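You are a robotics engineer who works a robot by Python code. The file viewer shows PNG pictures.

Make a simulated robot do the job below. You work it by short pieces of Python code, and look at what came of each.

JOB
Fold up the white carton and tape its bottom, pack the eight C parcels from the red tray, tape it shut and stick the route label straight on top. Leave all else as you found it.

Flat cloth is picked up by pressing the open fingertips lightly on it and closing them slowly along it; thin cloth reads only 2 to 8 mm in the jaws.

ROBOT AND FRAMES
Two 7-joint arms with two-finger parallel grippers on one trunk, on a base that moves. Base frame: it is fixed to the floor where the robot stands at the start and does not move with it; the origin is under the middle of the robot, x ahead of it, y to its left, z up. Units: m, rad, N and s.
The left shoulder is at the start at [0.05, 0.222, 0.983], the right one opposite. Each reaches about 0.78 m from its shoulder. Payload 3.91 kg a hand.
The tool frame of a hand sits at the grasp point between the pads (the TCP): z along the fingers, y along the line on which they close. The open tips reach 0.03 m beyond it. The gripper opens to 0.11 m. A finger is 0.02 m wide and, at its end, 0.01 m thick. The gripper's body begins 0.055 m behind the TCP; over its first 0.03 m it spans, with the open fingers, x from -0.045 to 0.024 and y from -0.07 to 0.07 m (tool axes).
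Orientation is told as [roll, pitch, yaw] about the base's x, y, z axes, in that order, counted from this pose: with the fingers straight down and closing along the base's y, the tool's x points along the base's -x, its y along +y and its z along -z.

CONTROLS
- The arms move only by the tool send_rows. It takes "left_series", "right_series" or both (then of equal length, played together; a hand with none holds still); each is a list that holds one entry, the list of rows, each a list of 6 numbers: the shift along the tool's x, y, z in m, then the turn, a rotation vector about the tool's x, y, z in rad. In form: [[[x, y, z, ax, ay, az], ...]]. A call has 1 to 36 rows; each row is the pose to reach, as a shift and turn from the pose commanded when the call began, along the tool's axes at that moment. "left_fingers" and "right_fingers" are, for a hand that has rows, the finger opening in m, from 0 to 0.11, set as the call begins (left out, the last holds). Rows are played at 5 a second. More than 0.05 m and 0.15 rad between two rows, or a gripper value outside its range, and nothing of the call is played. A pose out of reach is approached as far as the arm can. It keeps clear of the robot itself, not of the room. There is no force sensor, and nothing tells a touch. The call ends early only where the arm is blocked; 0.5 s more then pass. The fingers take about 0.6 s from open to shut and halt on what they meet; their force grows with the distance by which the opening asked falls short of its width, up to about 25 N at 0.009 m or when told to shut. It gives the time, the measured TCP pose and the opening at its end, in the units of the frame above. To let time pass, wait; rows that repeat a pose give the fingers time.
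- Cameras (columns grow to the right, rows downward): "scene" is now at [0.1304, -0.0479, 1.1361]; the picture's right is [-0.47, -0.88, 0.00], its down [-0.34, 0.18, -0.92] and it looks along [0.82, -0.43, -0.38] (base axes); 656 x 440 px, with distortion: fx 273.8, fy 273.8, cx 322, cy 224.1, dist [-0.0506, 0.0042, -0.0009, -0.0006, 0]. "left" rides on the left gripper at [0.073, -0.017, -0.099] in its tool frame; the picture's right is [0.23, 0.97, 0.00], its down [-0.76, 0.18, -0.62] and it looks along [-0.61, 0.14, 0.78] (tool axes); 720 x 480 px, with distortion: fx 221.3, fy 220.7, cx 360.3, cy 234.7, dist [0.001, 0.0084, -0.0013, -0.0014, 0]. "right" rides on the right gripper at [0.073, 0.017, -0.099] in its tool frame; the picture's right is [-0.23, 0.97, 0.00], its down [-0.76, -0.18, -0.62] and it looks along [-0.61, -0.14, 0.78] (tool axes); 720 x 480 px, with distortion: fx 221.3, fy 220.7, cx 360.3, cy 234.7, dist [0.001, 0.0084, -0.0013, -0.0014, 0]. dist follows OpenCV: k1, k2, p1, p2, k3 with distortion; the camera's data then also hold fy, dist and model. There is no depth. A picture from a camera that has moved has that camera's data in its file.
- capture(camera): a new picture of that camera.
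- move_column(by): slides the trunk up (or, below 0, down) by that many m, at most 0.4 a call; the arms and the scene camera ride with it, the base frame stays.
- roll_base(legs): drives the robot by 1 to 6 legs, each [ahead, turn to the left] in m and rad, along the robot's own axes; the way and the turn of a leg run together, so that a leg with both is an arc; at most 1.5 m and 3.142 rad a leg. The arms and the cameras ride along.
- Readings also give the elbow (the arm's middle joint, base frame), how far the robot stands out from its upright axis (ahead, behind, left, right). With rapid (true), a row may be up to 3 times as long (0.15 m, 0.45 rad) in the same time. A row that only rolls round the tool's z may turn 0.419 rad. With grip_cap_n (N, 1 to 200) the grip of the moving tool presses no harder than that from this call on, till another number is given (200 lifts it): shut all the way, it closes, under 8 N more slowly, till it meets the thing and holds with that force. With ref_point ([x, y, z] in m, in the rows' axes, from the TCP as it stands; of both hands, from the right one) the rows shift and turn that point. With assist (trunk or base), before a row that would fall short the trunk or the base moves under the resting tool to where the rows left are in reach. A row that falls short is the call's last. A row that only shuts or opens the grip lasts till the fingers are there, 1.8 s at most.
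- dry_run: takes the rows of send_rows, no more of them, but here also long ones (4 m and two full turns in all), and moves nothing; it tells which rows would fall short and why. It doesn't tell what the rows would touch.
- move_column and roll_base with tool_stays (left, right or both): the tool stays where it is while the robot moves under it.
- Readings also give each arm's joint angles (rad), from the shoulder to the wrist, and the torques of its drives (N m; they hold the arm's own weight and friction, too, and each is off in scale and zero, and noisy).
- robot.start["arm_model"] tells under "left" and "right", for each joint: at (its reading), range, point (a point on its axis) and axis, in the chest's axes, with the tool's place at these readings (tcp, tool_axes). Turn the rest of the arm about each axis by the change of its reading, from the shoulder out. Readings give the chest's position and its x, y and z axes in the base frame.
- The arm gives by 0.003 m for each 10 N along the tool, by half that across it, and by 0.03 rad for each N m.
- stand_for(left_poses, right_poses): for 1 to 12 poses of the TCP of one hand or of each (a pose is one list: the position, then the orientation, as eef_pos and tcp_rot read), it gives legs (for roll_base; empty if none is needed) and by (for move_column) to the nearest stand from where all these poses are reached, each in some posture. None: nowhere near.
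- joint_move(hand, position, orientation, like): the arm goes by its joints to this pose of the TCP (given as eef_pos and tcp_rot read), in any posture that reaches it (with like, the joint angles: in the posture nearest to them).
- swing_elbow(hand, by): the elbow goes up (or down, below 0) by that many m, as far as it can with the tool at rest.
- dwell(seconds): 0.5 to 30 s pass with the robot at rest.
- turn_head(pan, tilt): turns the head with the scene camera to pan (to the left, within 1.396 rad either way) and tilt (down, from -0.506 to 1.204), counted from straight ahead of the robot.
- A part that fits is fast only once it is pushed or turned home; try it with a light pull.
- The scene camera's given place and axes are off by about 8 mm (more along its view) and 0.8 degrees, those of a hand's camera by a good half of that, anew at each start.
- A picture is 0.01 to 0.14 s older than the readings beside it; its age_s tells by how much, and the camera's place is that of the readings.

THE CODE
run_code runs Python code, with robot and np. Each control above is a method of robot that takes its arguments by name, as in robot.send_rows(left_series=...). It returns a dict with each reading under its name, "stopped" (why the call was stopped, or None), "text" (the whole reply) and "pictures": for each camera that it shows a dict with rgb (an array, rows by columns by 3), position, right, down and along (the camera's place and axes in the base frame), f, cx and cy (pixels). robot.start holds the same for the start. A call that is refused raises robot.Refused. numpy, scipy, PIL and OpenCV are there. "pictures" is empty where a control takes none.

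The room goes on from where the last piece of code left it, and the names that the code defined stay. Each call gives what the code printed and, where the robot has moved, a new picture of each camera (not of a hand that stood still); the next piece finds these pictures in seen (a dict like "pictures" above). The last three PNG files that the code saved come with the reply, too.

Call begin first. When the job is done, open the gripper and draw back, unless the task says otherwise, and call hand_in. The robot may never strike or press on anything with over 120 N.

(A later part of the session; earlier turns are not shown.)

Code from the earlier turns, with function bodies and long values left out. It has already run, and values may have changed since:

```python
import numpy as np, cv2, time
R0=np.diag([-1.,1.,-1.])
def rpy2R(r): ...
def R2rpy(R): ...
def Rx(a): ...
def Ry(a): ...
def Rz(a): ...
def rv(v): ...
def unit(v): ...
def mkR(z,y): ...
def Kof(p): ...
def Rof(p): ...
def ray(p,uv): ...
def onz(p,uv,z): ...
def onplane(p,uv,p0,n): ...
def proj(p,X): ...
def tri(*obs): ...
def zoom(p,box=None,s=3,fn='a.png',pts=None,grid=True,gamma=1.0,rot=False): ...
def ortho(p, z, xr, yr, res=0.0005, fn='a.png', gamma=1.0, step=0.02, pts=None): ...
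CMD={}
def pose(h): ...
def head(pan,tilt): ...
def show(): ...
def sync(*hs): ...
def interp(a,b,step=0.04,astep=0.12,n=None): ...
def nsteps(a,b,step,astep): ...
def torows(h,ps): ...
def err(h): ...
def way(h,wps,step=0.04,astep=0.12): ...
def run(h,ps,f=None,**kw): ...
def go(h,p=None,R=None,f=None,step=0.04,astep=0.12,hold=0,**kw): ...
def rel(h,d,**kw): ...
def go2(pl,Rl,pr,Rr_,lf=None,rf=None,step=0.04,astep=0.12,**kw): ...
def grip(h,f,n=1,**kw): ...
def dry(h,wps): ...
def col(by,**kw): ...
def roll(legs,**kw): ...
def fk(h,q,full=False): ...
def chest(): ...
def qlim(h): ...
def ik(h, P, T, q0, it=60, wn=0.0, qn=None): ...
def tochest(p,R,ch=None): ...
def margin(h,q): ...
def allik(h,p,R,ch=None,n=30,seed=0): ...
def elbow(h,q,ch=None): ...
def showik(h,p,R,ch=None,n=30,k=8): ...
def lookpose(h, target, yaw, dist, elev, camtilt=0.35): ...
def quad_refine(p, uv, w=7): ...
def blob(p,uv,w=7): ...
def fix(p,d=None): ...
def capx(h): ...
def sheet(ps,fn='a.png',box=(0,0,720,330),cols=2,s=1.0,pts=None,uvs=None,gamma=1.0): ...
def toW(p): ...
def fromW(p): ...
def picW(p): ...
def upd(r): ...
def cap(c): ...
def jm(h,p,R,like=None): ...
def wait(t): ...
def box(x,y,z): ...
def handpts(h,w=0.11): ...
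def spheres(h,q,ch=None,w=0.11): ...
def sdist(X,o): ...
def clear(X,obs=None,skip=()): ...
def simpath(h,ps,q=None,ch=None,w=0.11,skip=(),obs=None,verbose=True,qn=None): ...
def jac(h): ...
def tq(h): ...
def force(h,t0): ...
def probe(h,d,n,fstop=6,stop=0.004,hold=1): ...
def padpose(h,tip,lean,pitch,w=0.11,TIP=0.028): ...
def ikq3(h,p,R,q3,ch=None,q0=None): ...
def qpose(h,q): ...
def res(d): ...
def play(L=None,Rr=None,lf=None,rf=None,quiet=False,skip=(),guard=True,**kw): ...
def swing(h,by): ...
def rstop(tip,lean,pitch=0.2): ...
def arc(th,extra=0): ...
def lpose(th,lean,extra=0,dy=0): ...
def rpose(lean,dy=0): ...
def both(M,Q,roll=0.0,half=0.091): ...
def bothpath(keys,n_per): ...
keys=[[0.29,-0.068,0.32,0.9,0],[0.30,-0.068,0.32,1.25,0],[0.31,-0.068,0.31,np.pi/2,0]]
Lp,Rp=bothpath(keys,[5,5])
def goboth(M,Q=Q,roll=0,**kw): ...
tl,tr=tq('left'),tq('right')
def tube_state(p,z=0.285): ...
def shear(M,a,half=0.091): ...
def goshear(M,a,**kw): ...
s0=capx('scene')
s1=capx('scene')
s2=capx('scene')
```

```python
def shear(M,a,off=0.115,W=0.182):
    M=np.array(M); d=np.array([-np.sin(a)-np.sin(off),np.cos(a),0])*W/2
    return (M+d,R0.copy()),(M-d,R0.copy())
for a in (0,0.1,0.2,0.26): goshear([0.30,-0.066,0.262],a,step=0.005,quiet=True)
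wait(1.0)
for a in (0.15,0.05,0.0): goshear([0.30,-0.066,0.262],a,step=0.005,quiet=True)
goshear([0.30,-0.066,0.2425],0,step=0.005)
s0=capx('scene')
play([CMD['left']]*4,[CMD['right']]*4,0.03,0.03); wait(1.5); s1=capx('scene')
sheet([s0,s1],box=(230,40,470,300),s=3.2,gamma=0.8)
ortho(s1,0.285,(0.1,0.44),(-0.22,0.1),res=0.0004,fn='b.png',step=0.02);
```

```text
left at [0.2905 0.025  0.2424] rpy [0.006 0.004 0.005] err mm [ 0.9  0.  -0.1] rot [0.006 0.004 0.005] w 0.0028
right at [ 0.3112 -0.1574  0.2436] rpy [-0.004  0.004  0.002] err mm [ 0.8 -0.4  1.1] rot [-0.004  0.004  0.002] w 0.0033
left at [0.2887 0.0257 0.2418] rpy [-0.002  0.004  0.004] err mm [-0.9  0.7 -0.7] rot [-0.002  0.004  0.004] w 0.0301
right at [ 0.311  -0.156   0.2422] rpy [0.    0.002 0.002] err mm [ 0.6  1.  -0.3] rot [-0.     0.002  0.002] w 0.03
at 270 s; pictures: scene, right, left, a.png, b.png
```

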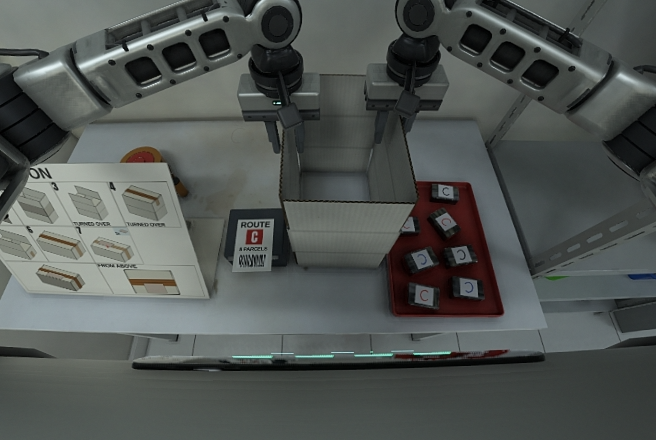

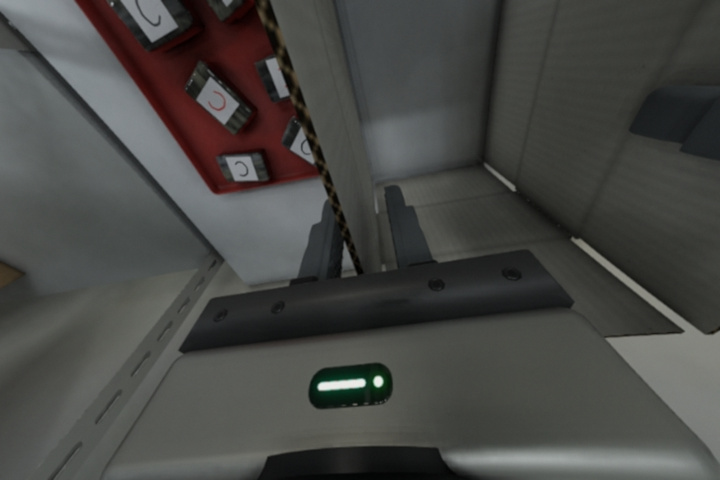

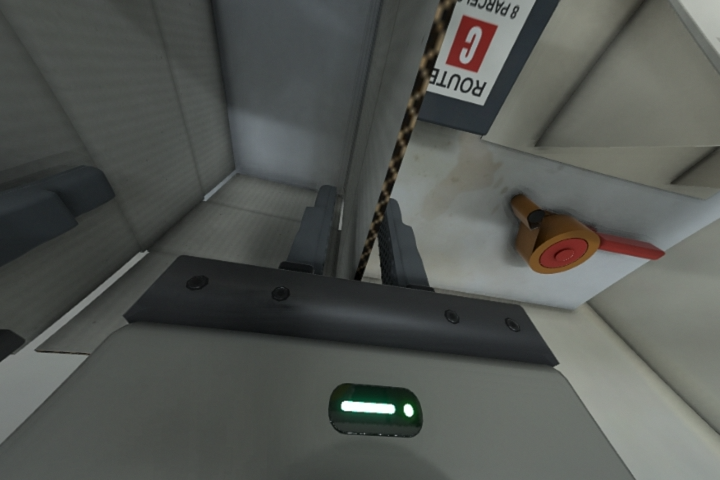

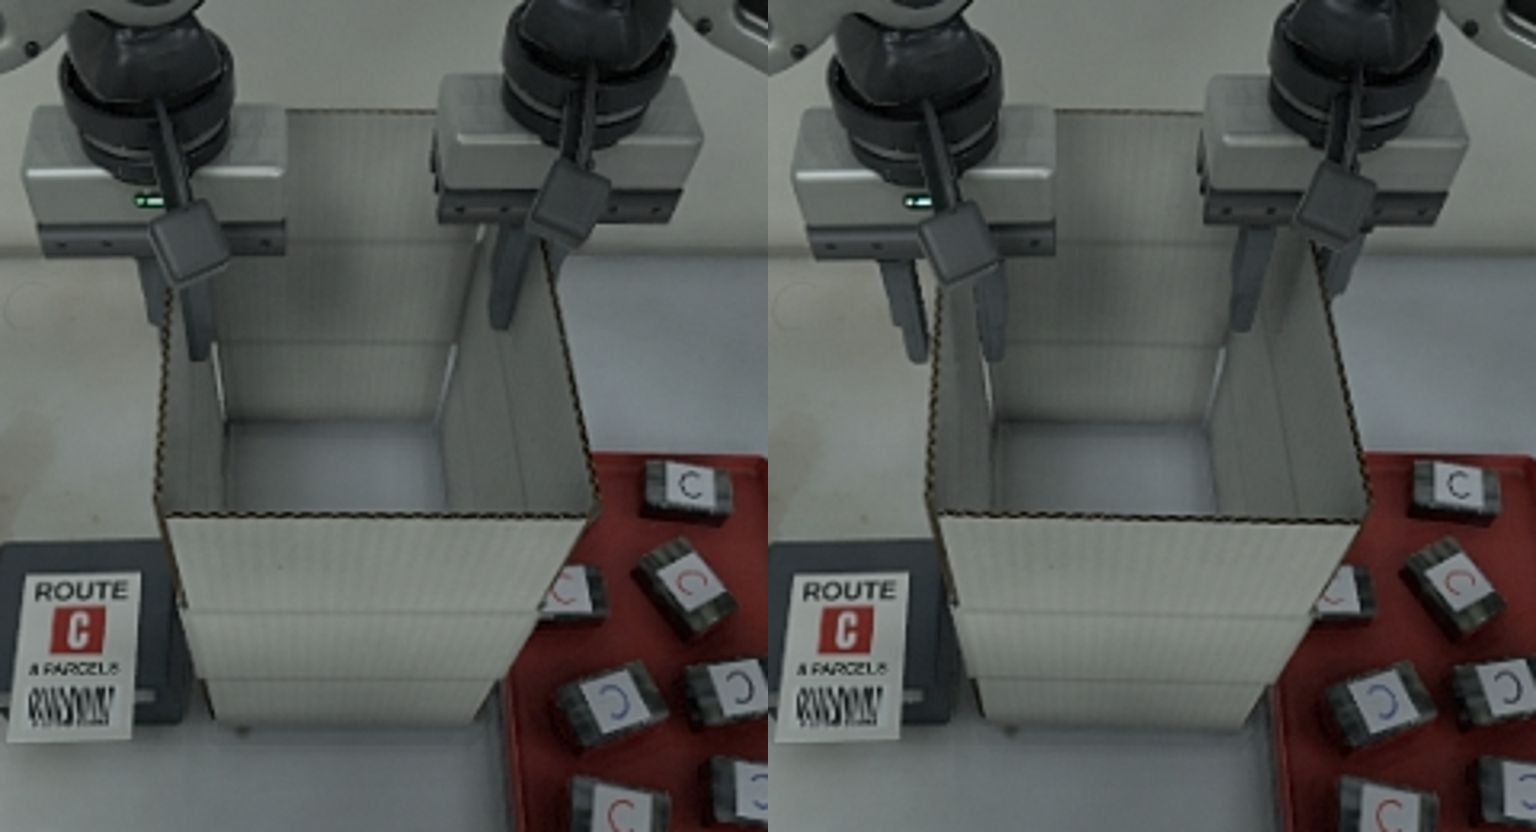

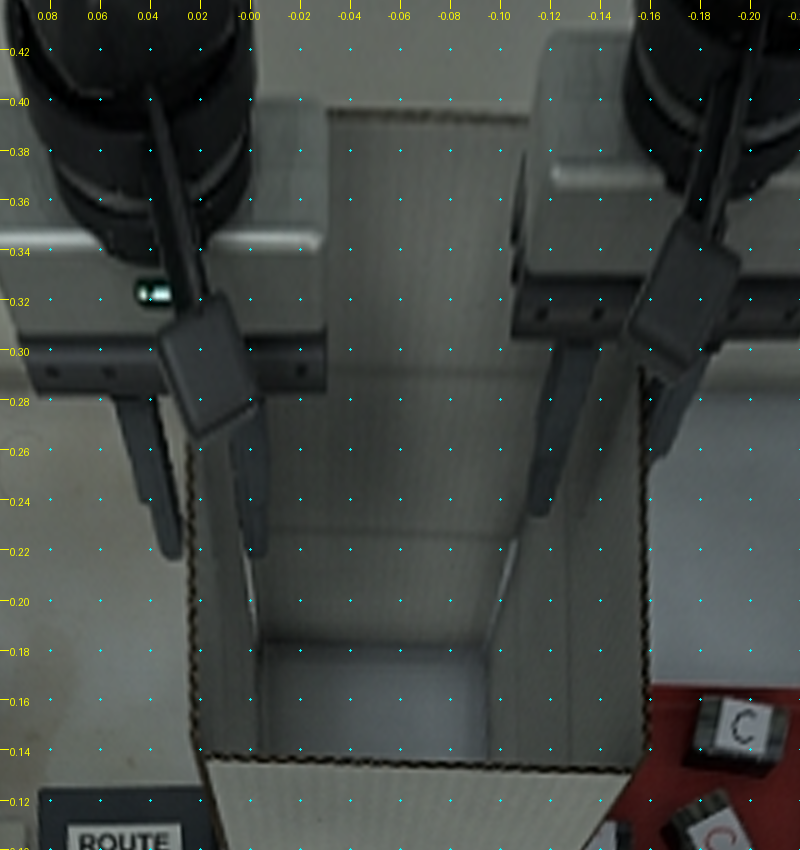

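```python
go('right',[0.31,-0.157,0.33],R0,step=0.02)
go('left',[0.268,0.0245,0.25],R0,step=0.015,hold=1)
grip('left',0.0,n=5)
def about(h,axis_pt,Q):
    p,R=CMD[h]; a=np.array(axis_pt); return a+Q@(p-a),Q@R
def arcpath(h,axis_pt,w,n):
    return [about(h,axis_pt,rv(np.array(w)*k/n)) for k in range(1,n+1)]
ps=arcpath('left',[0.268,0.0245,0.194],[-0.7,0,0],10)
simpath('left',ps,w=0,skip=('table',))
run('left',ps)
go('right',[0.25,-0.10,0.36],rpy2R([0,-0.1,0]),f=0.0); wait(0.5)
c1=capx('right'); cs=capx('scene'); show()
```

```text
right at [ 0.3087 -0.1551  0.3303] rpy [0.    0.004 0.   ] err mm [-1.3  1.9  0.3] rot [0.    0.004 0.   ] w 0.03
left at [0.2667 0.0247 0.25  ] rpy [-0.002  0.004  0.004] err mm [-1.3  0.2  0. ] rot [-0.002  0.004  0.004] w 0.0301
left at [0.2667 0.0248 0.25  ] rpy [-0.     0.004  0.006] err mm [-1.3  0.3  0. ] rot [-0.     0.004  0.006] w 0.0028
left n 10 ikerr 0.000 margin 0.36 clear (0.036, 'card', 9) q [ 0.9   0.8  -1.06  1.8   1.61 -1.15  0.78]
left at [0.2656 0.0599 0.2369] rpy [-0.689 -0.001 -0.003] err mm [-2.4 -0.7  0.1] rot [ 0.011 -0.001 -0.003] w 0.0028
right at [ 0.2479 -0.1006  0.3599] rpy [-0.017 -0.088 -0.001] err mm [-2.1 -0.6 -0.1] rot [-0.017  0.012 -0.003] w 0.006
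left [0.2677 0.0614 0.2375] [-0.695 -0.013  0.004] w 0.0028 q [0.888, 0.801, -1.04, 1.815, 1.593, -1.152, 0.784] elb [0.0662 0.389  0.363 ]
right [ 0.248  -0.1005  0.3599] [-0.018 -0.091  0.001] w 0.006 q [1.529, 0.457, -1.33, 1.862, 1.506, -1.798, 1.388] elb [ 0.1695 -0.3722  0.4852]
base [-0.1635 -0.0386  0.003 ] chest [-0.1605 -0.0353  0.4911] travel [-0.483, -0.001] t 277.1
at 277 s; pictures: scene, right, left
```

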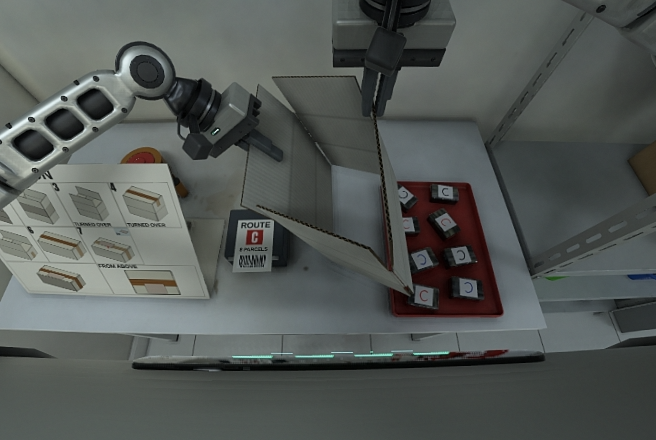

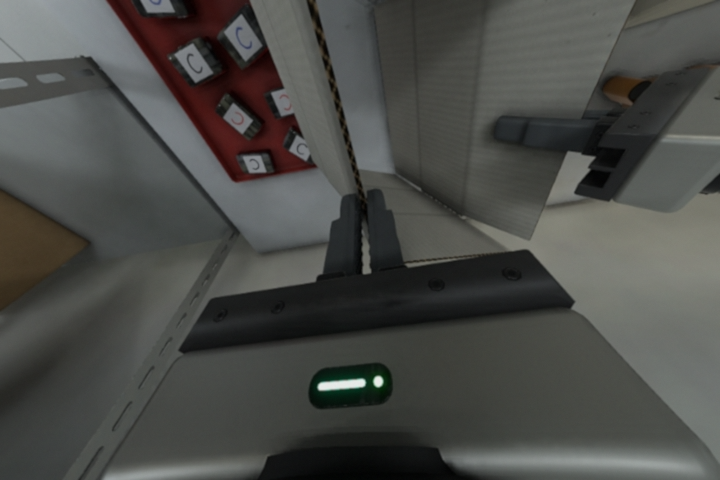

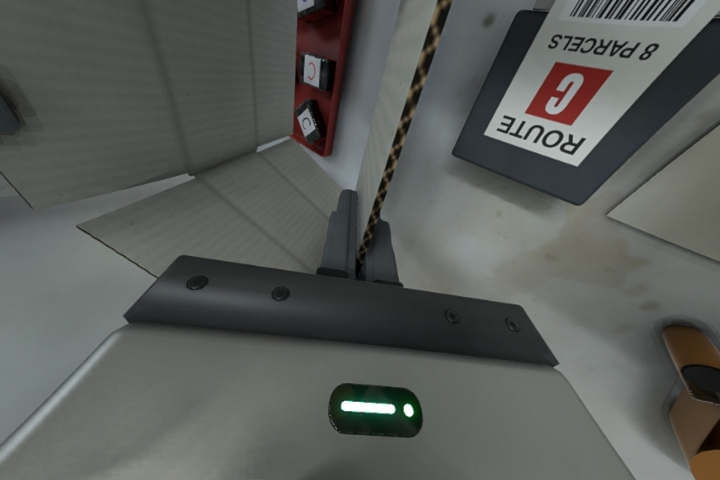

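```python
cl=capx('left'); zoom(cs,(220,50,450,320),4.5,'a.png',gamma=0.8); zoom(c1,(230,0,660,290),3.5,'b.png',gamma=0.8); zoom(cl,(0,0,460,290),3.5,'c.png',gamma=0.8)
```

```text
at 277 s; pictures: a.png, b.png, c.png
```

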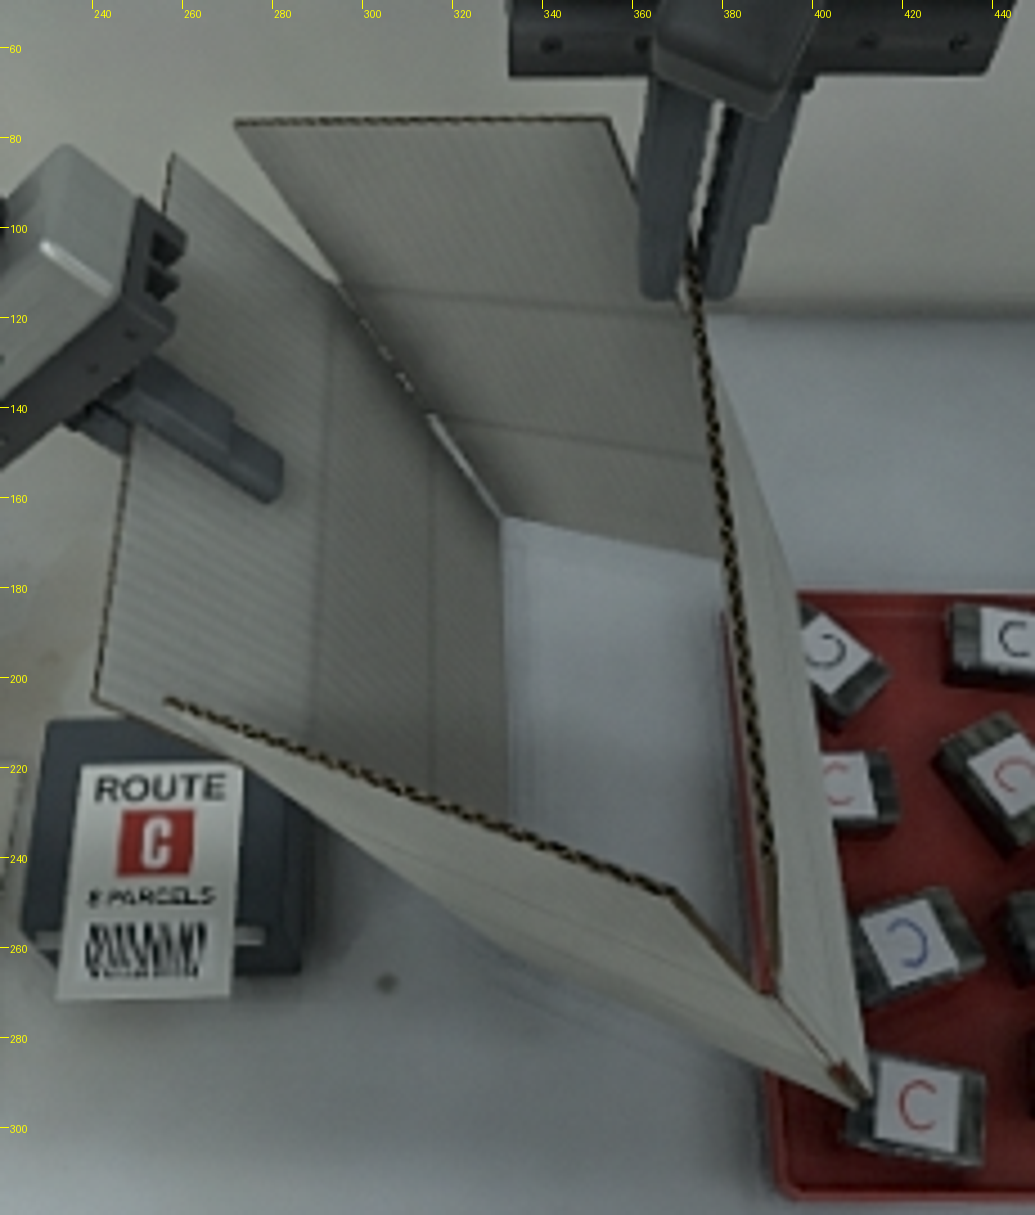

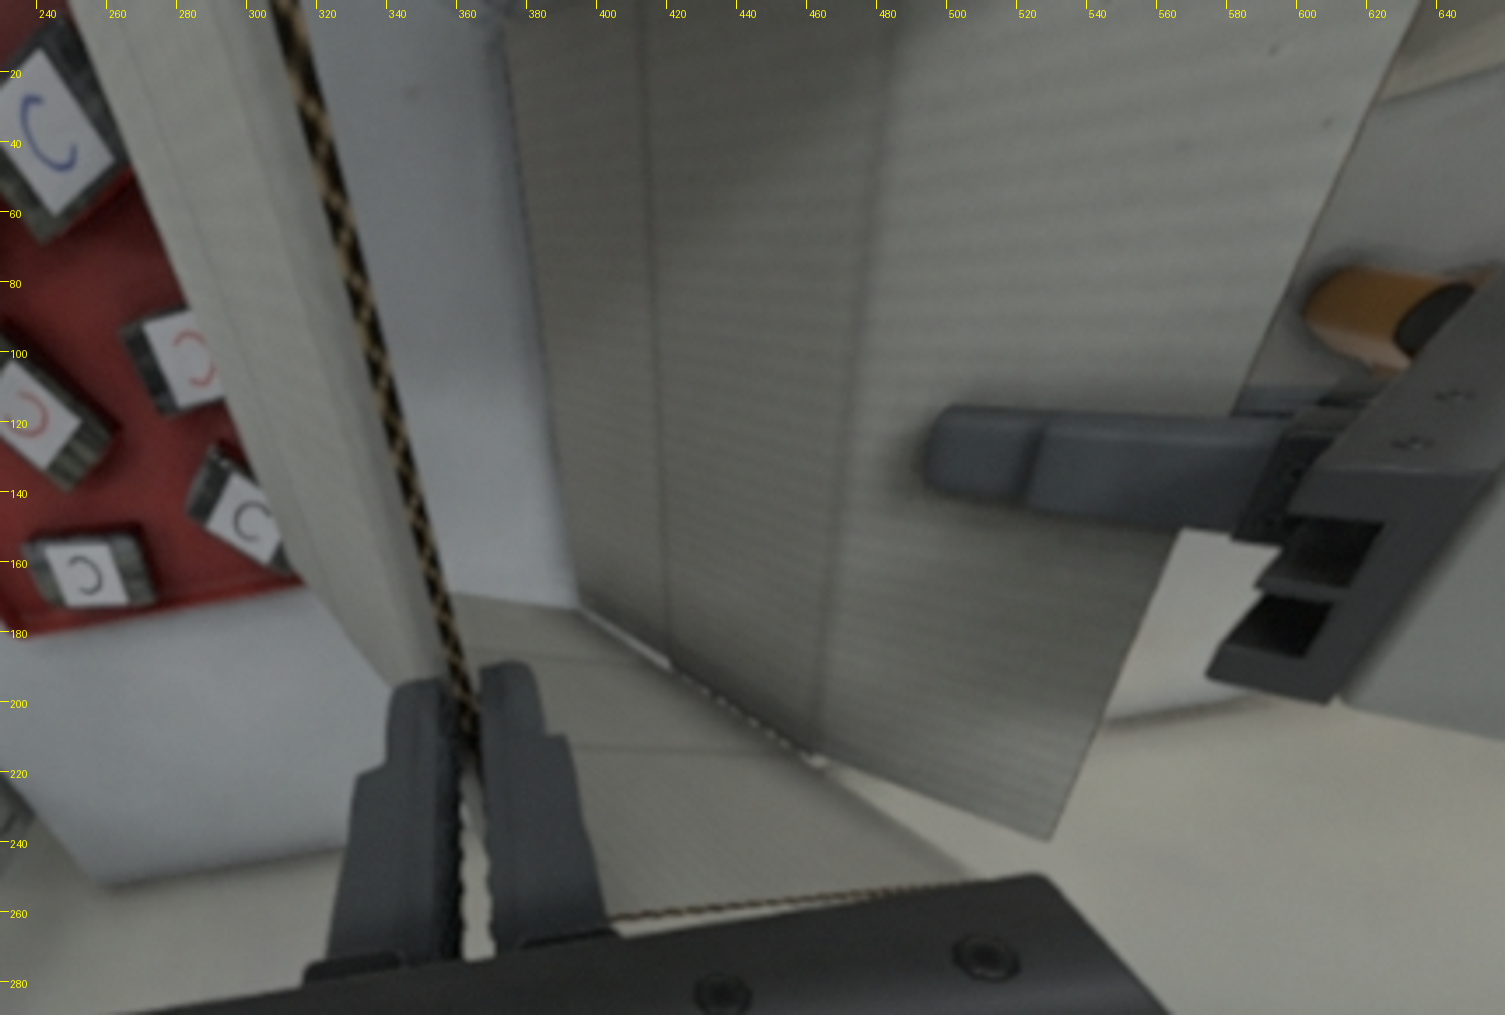

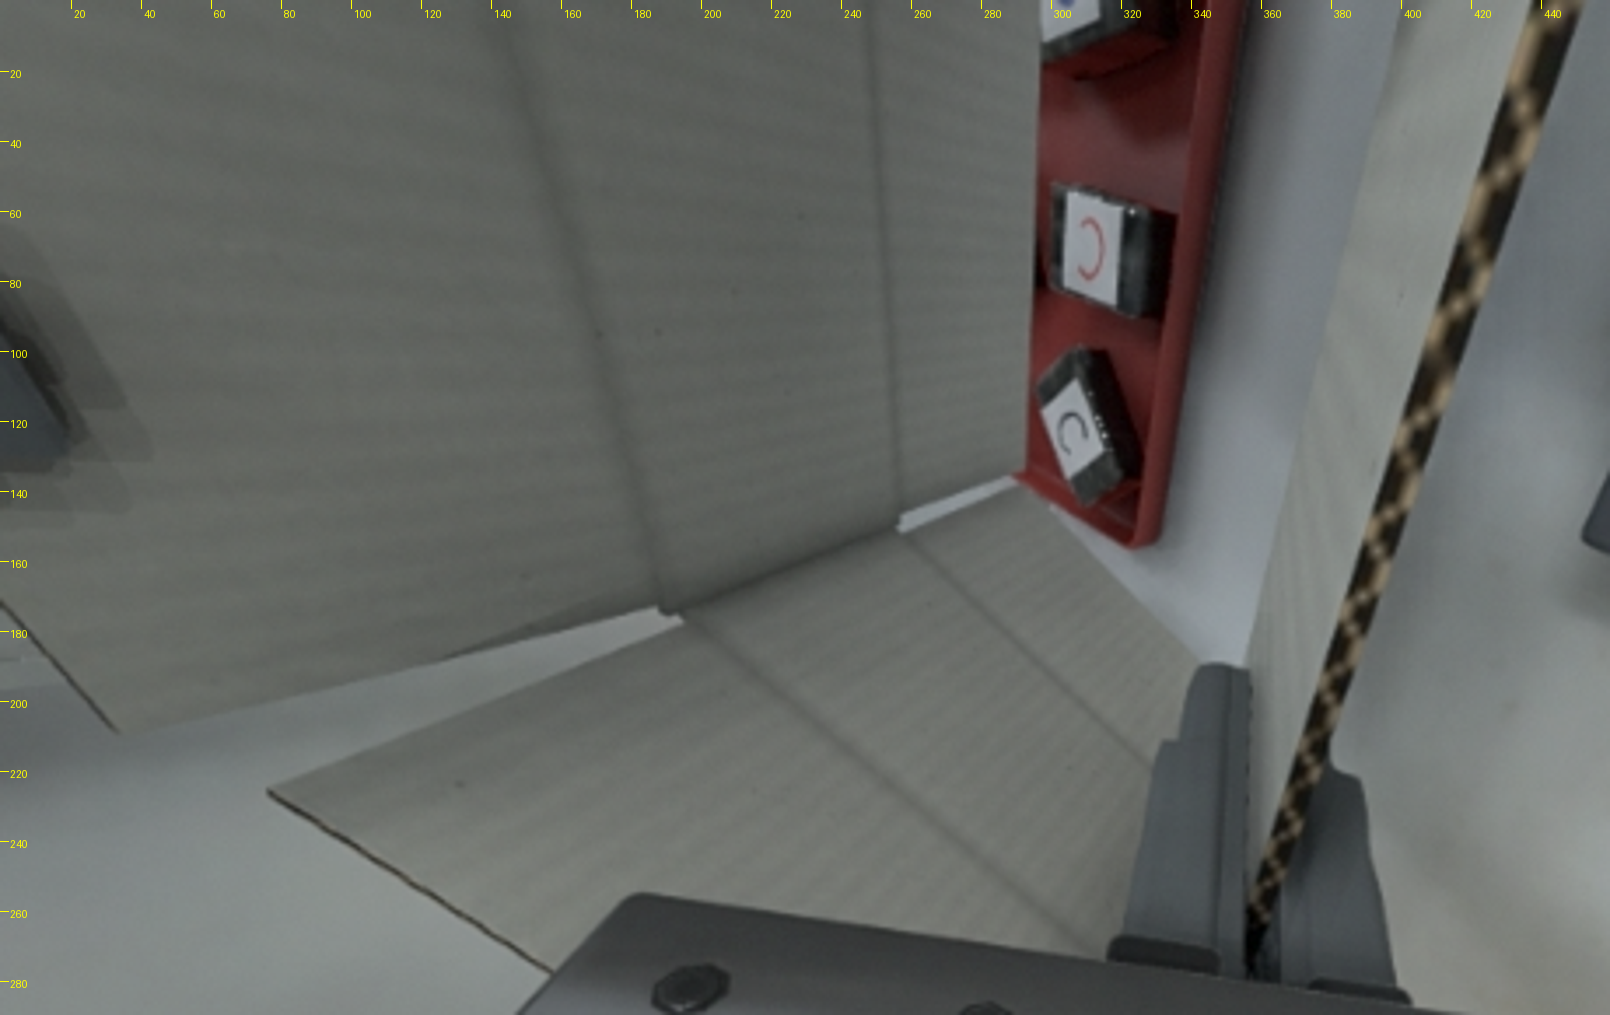

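```python
a=tri((cs,(354.5,76)),(cl,(76,226))); b=tri((cs,(272,77)),(c1,(510,251))); print(a,b,a[0]-b[0],np.linalg.norm(a[0]-b[0]))
print('L far bottom',tri((cs,(331,164.5)),(c1,(395,173))))
print('L far hinge',tri((cs,(294,113)),(c1,(463,217))))
print('L flap far top',tri((cs,(258,83.5)),(c1,(529,239))))
```

```text
(array([ 0.3177, -0.0811,  0.3386]), [0.0023, 0.0023]) (array([0.4032, 0.0535, 0.2757]), [0.0009, 0.0009]) [-0.0854 -0.1346  0.0629] 0.1714021367713775
L far bottom (array([ 0.4008, -0.0598,  0.0334]), [0.0009, 0.0009])
L far hinge (array([0.4023, 0.0217, 0.1983]), [0.0014, 0.0014])
L flap far top (array([0.4009, 0.0805, 0.264 ]), [0.0015, 0.0015])
at 277 s; pictures: none, as the robot has not moved
```

```python
p0_,R_=CMD['right']; wdir=np.array([0,-np.cos(0.45),np.sin(0.45)])
def shp(a): return p0_+0.182*(np.sin(a)+np.sin(0.52))*np.array([1,0,0])+0.182*(np.cos(a)-np.cos(0.52))*wdir
run('right',[(shp(a),R_) for a in np.linspace(-0.48,0.2,14)]); s0=capx('scene')
run('right',[(shp(a),R_) for a in np.linspace(0.15,0.0,4)])
grip('right',0.04,n=3)
rel('right',[0,0,0.04],step=0.02); s1=capx('scene')
rel('left',[0,0,0.015],step=0.005)
run('left',arcpath('left',[0.268,0.0245,0.209],[0.7,0,0],18)); wait(0.5)
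s2=capx('scene')
sheet([s0,s1,s2],box=(220,40,470,310),s=2.3,cols=3,gamma=0.8)
```

```text
right at [ 0.3756 -0.118   0.3688] rpy [-0.013 -0.091  0.002] err mm [-1.   0.4 -0.1] rot [-0.013  0.009  0.001] w 0.0063
right at [ 0.3404 -0.1218  0.3707] rpy [-0.015 -0.091  0.001] err mm [-0.  -0.1  0.2] rot [-0.015  0.009 -0.   ] w 0.0064
right at [ 0.3407 -0.1211  0.3711] rpy [ 0.004 -0.1    0.   ] err mm [0.3 0.6 0.6] rot [0.004 0.    0.   ] w 0.0404
right at [ 0.3407 -0.121   0.4095] rpy [ 0.004 -0.1    0.   ] err mm [ 0.3  0.7 -1. ] rot [0.004 0.    0.   ] w 0.0404
left at [0.2667 0.0587 0.2516] rpy [-0.698 -0.001 -0.003] err mm [-1.3 -1.9 -0.2] rot [ 0.002 -0.001 -0.003] w 0.0028
left at [0.2684 0.0234 0.2647] rpy [0.003 0.004 0.001] err mm [ 0.4 -1.1 -0.3] rot [0.003 0.004 0.001] w 0.0028
at 289 s; pictures: scene, right, left, a.png
```

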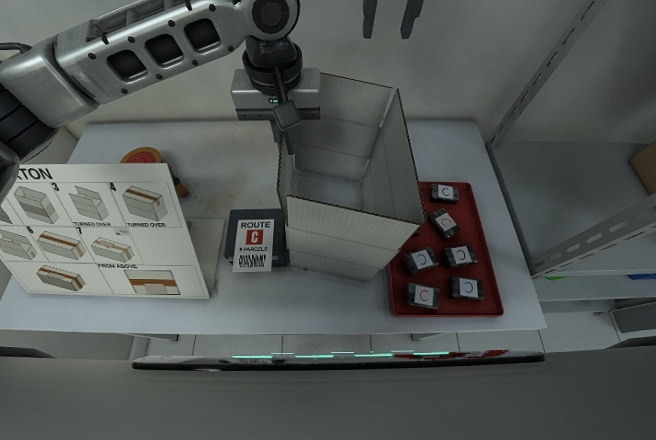

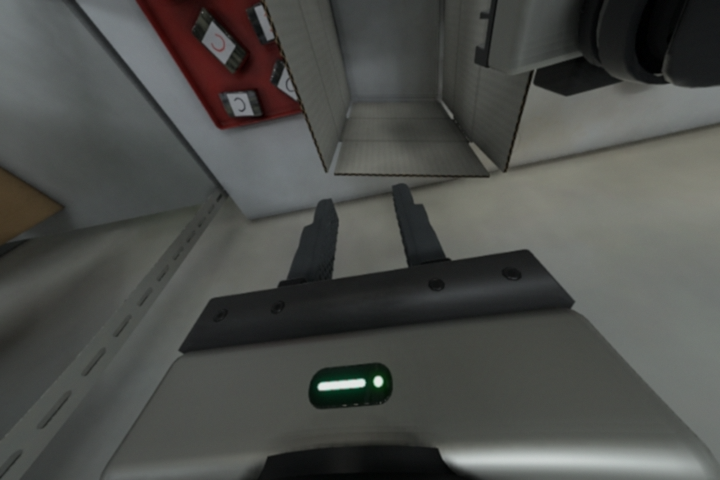

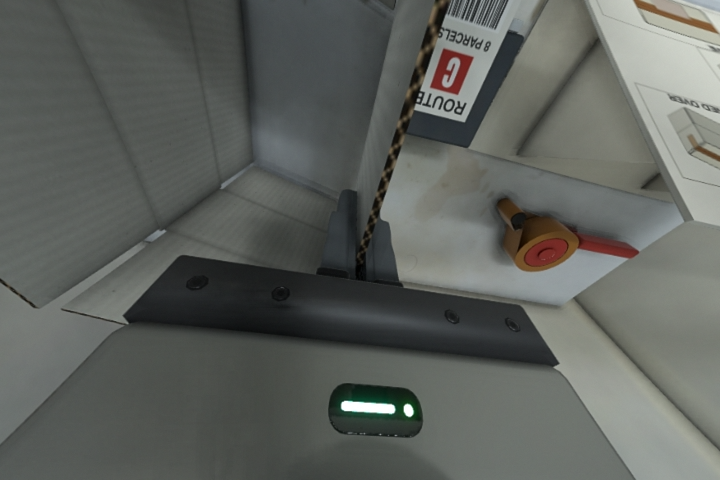

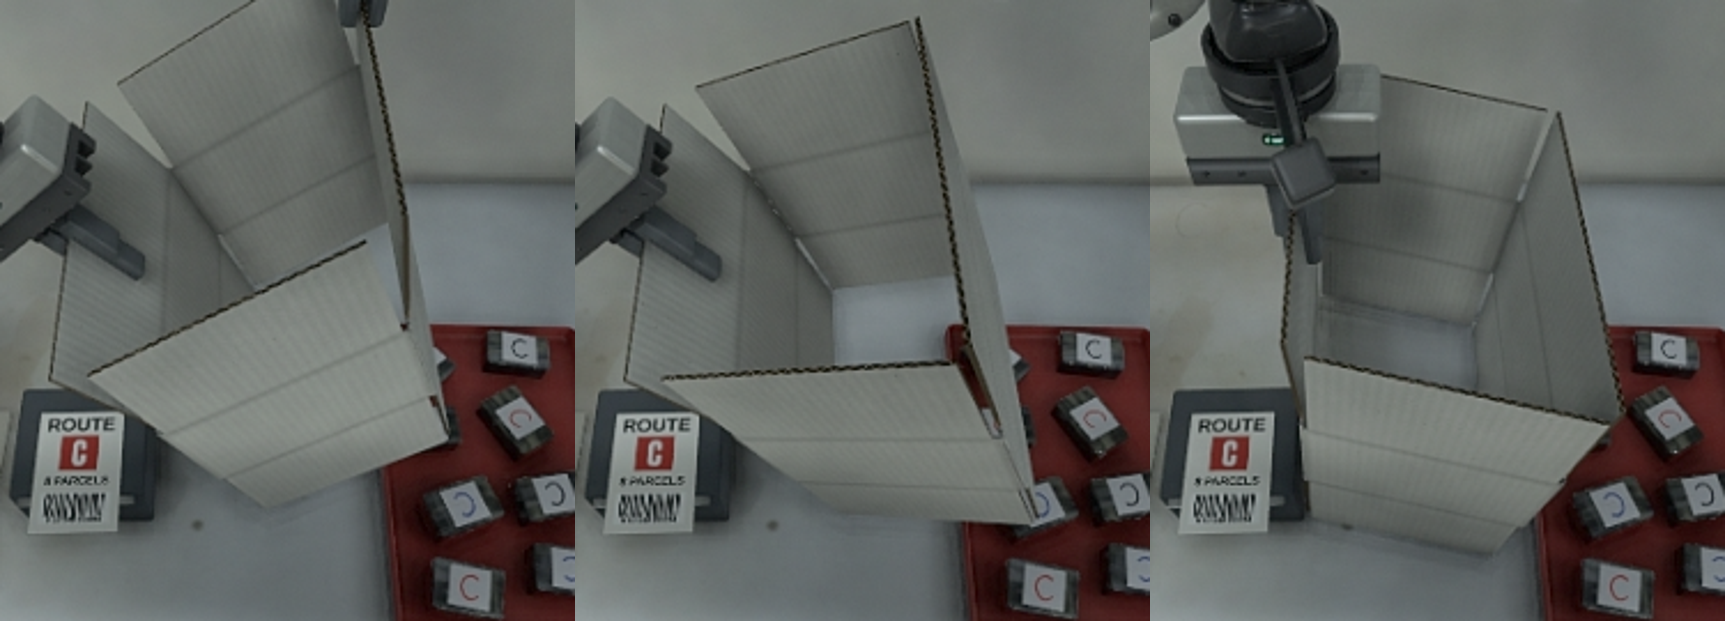

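```python
rel('left',[0,0,-0.014],step=0.005,hold=2)
go('right',[0.27,-0.13,0.39],R0); wait(0.5)
c1=capx('right'); cs=capx('scene')
ortho(cs,0.285,(0.08,0.44),(-0.22,0.1),res=0.0004,fn='a.png',step=0.02); ortho(c1,0.285,(0.08,0.44),(-0.22,0.1),res=0.0004,fn='b.png',step=0.02);
```

```text
left at [0.2685 0.0247 0.2515] rpy [-0.     0.005  0.003] err mm [0.5 0.2 0.5] rot [-0.     0.005  0.003] w 0.0028
right at [ 0.2696 -0.1293  0.3898] rpy [ 0.004 -0.002  0.004] err mm [-0.4  0.7 -0.2] rot [ 0.004 -0.002  0.004] w 0.0404
at 291 s; pictures: scene, right, left, a.png, b.png
```

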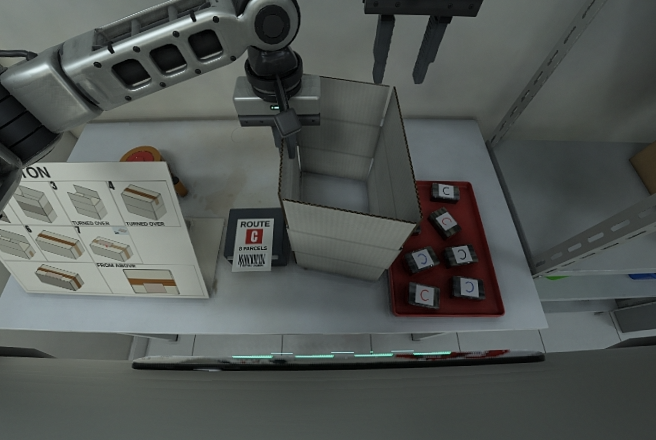

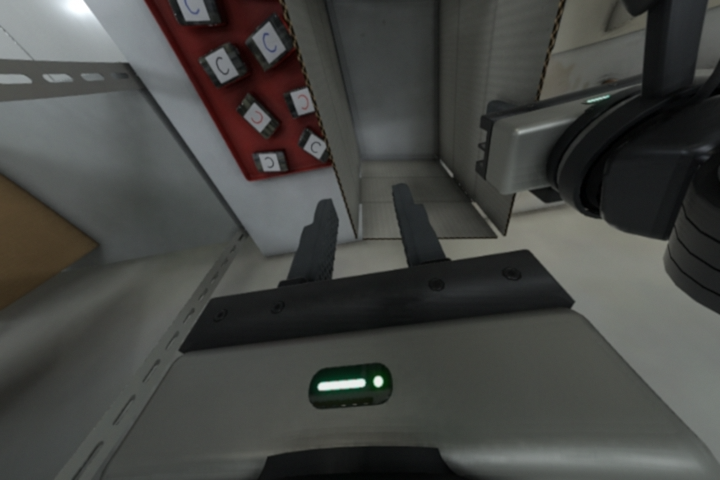

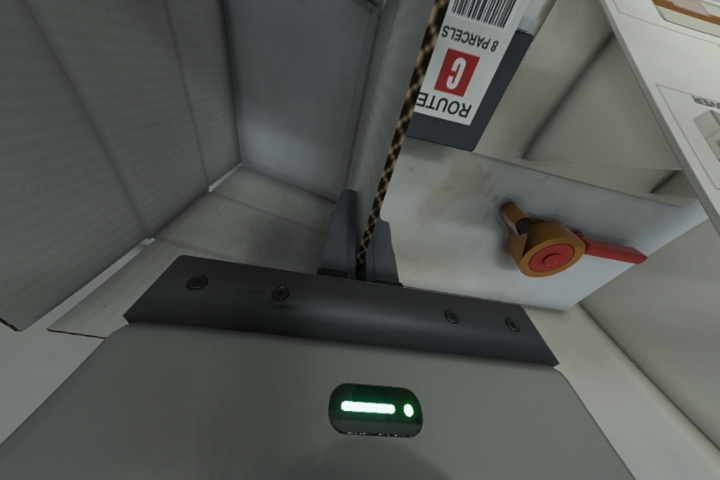

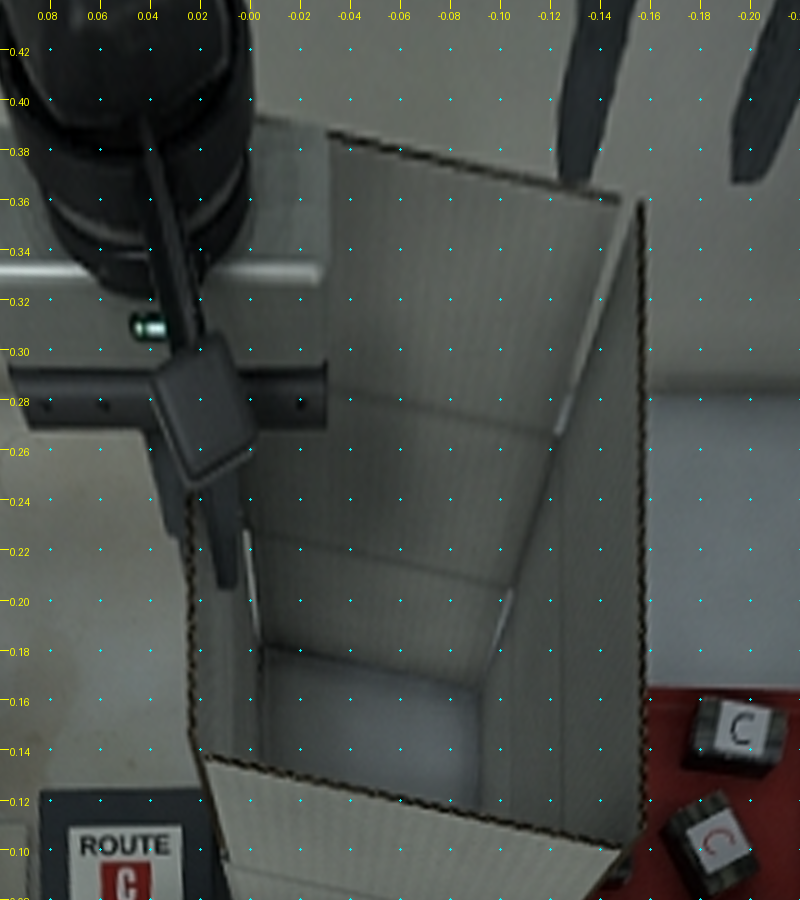

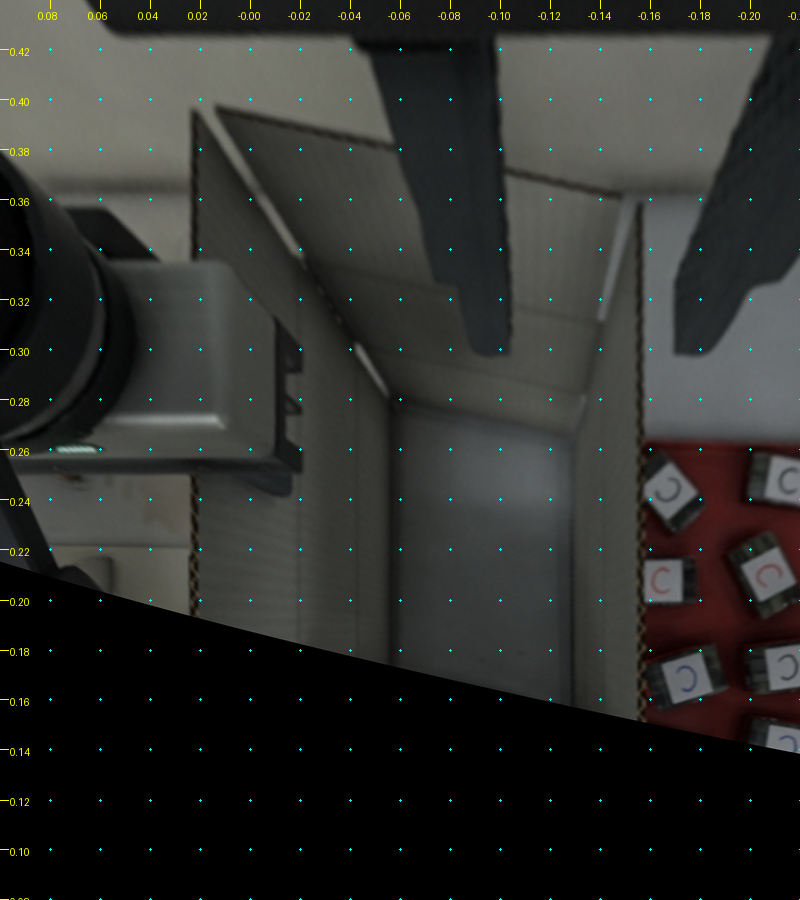

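```python
go('right',[0.231,-0.156,0.33],R0,step=0.02)
go('right',[0.231,-0.156,0.251],R0,step=0.015,hold=1)
grip('right',0.0,n=5)
def shear(M,a,off=0.0,W=0.182):
    M=np.array(M); d=np.array([-np.sin(a)-np.sin(off),np.cos(a),0])*W/2
    return (M+d,R0.copy()),(M-d,R0.copy())
goshear([0.252,-0.066,0.262],-0.2,step=0.005)
for a in (-0.1,0,0.1,0.2,0.3,0.40): goshear([0.26,-0.066,0.262],a,step=0.006,quiet=True)
s0=capx('scene'); wait(1.0)
for a in (0.25,0.1,0.0): goshear([0.26,-0.066,0.262],a,step=0.006,quiet=True)
goshear([0.26,-0.066,0.2495],0,step=0.005)
s1=capx('scene')
play([CMD['left']]*4,[CMD['right']]*4,0.04,0.04); wait(1.5); s2=capx('scene')
sheet([s0,s1,s2],box=(220,40,470,310),s=2.3,cols=3,gamma=0.8)
ortho(s2,0.285,(0.1,0.44),(-0.22,0.1),res=0.0004,fn='b.png',step=0.02);
```

```text
right at [ 0.2312 -0.1553  0.3298] rpy [0.005 0.002 0.003] err mm [ 0.2  0.7 -0.2] rot [0.005 0.002 0.003] w 0.0404
right at [ 0.2319 -0.1569  0.2495] rpy [0.005 0.003 0.003] err mm [ 0.9 -0.9 -1.5] rot [0.005 0.003 0.003] w 0.0404
right at [ 0.2318 -0.1567  0.2495] rpy [0.005 0.002 0.003] err mm [ 0.8 -0.7 -1.5] rot [0.005 0.002 0.003] w 0.003
left at [0.2693 0.0231 0.2612] rpy [0.005 0.004 0.004] err mm [-0.8 -0.1 -0.8] rot [0.005 0.004 0.004] w 0.0028
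right at [ 0.2342 -0.1555  0.2613] rpy [-0.002  0.002  0.002] err mm [ 0.3 -0.3 -0.7] rot [-0.002  0.002  0.002] w 0.003
left at [0.2594 0.0249 0.2505] rpy [0.003 0.003 0.004] err mm [-0.6 -0.1  1. ] rot [0.003 0.003 0.004] w 0.0028
right at [ 0.2604 -0.1567  0.2503] rpy [-0.005 -0.001  0.002] err mm [0.4 0.3 0.8] rot [-0.005 -0.001  0.002] w 0.003
left at [0.26   0.0242 0.2489] rpy [0.003 0.003 0.004] err mm [ 0.  -0.8 -0.6] rot [0.003 0.003 0.004] w 0.04
right at [ 0.2603 -0.1568  0.249 ] rpy [0.005 0.001 0.003] err mm [ 0.3  0.2 -0.5] rot [0.005 0.001 0.003] w 0.0401
at 309 s; pictures: scene, right, left, a.png, b.png
```

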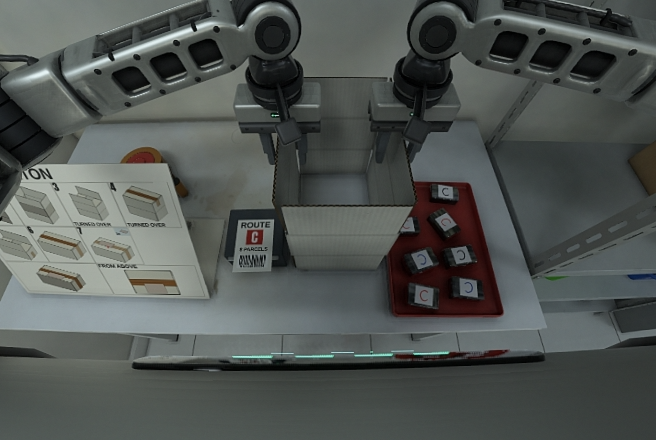

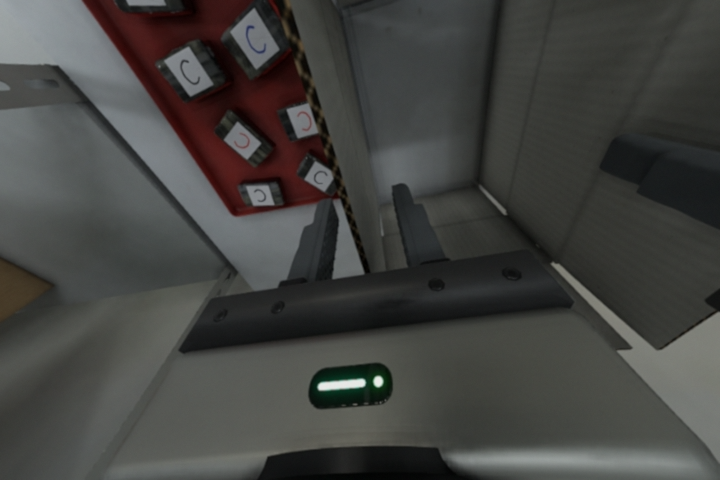

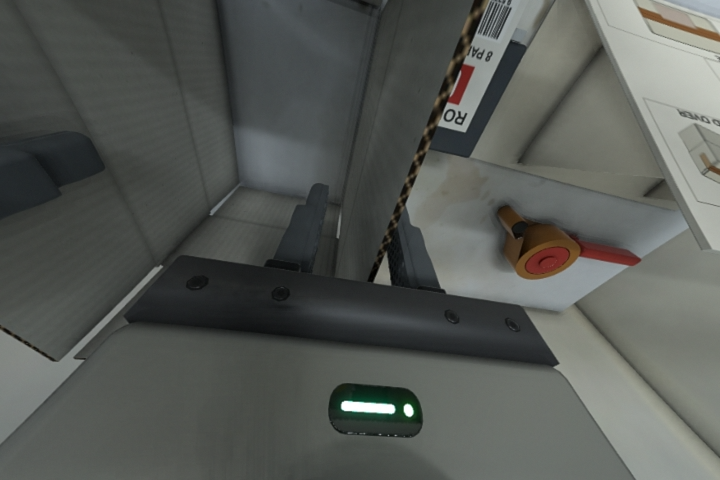

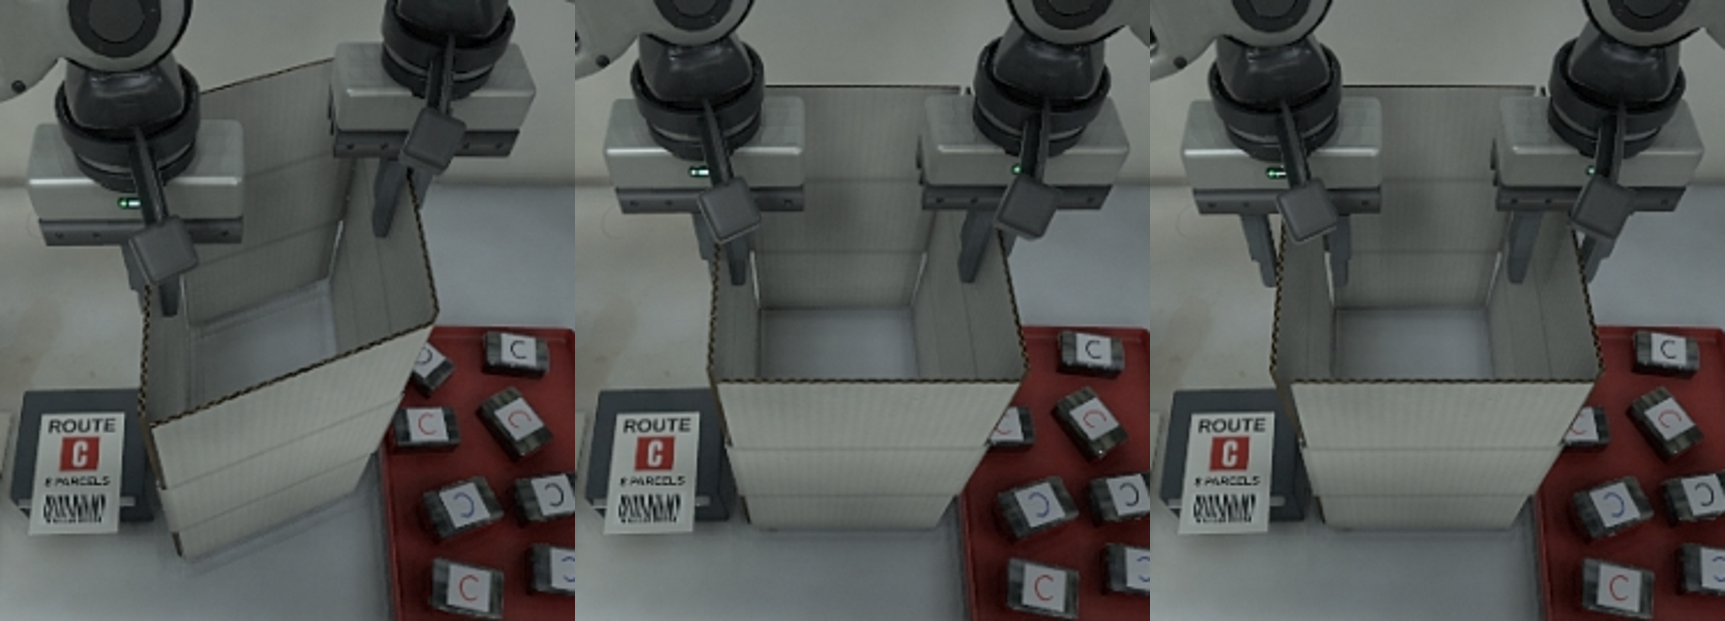

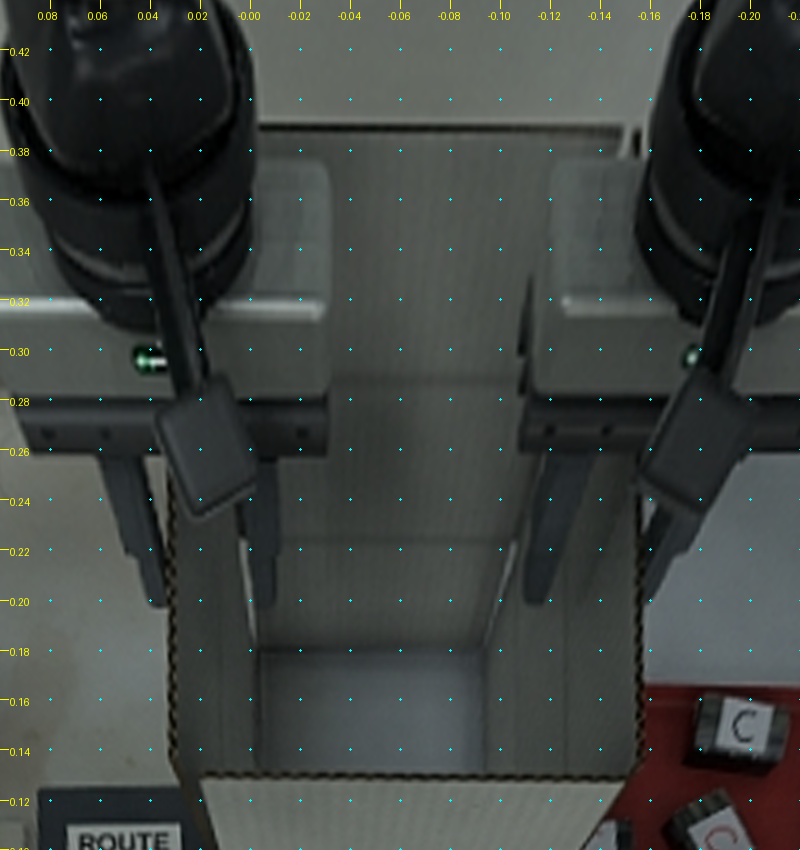

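```python
go2([0.26,0.025,0.335],R0,[0.26,-0.157,0.335],R0,step=0.02)
play([CMD['left']]*4,[CMD['right']]*4,0.0,0.0)
def tipc(c,R): return np.array(c)-R@np.array([0,0,0.019]),R
def shortfold(beta,xn,xf,yc,zh,r=0.072):
    s,c=np.sin(beta),np.cos(beta); k=min(max(beta,0)/1.57,1)
    dx=r*s-0.013*c; dz=r*c+0.013*s
    far=tipc([xf-dx,yc,zh+dz],rpy2R([0,-0.25*(1-k),0]))
    near=tipc([xn+dx,yc,zh+dz],rpy2R([0,-0.1-0.42*k,0]))
    return far,near
def mutual(ql,qr,wl=0,wr=0,ch=None):
    A=spheres('left',ql,ch,wl); B=spheres('right',qr,ch,wr)
    return (np.linalg.norm(A[:,None,:3]-B[None,:,:3],axis=2)-A[:,None,3]-B[None,:,3]).min()
CB=dict(xn=0.13,xf=0.389,yc=-0.066,zh=0.19)
f0,n0=shortfold(-0.15,**CB)
up=np.array([0,0,0.07])
Lp=way('left',[(f0[0]+up,f0[1])]); Rp=way('right',[([0.18,-0.16,0.335],None),(n0[0]+up,n0[1])])
bs=np.linspace(-0.15,2.2,20)
L2=interp(Lp[-1],f0,n=3)+[shortfold(b,**CB)[0] for b in bs]; R2=interp(Rp[-1],n0,n=3)+[shortfold(b,**CB)[1] for b in bs]
ql,_,_,_=simpath('left',Lp+L2,w=0,skip=('table',)); qr,_,_,_=simpath('right',Rp+R2,w=0,skip=('table',))
print([round(mutual(a,b),3) for a,b in zip(ql[len(Lp):],qr[len(Rp):])])
print(np.round(qr[len(Rp)],2),np.round(qr[len(Rp)+10],2))
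```

```text
left at [0.2588 0.0233 0.3345] rpy [0.003 0.003 0.004] err mm [-1.2 -1.7 -0.5] rot [0.003 0.003 0.004] w 0.04
right at [ 0.259  -0.1573  0.3352] rpy [0.005 0.    0.004] err mm [-1.  -0.3  0.2] rot [0.005 0.    0.004] w 0.0401
left at [0.2591 0.0236 0.3344] rpy [-0.004  0.003  0.004] err mm [-0.9 -1.4 -0.6] rot [-0.004  0.003  0.004] w 0.0
right at [ 0.2592 -0.1572  0.3351] rpy [0.005 0.002 0.004] err mm [-0.8 -0.2  0.1] rot [0.005 0.002 0.004] w 0.0002
left n 28 ikerr 0.000 margin 0.27 clear (0.104, 'card', 27) q [ 1.27  0.04 -1.54  1.13  1.29 -1.46  1.1 ]
right n 30 ikerr 0.000 margin 0.21 clear (0.028, 'shelf', 2) q [ 1.37  0.3  -1.98  2.14  0.66 -1.51  2.02]
[np.float64(0.109), np.float64(0.113), np.float64(0.116), np.float64(0.116), np.float64(0.108), np.float64(0.1), np.float64(0.087), np.float64(0.075), np.float64(0.063), np.float64(0.052), np.float64(0.042), np.float64(0.034), np.float64(0.027), np.float64(0.022), np.float64(0.019), np.float64(0.017), np.float64(0.018), np.float64(0.02), np.float64(0.018), np.float64(0.019), np.float64(0.021), np.float64(0.024), np.float64(0.03)]
[ 1.6   0.34 -1.5   2.3   1.55 -1.65  1.96] [ 1.54  0.36 -1.69  2.24  1.19 -1.58  1.89]
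at 312 s; pictures: scene, right, left
```

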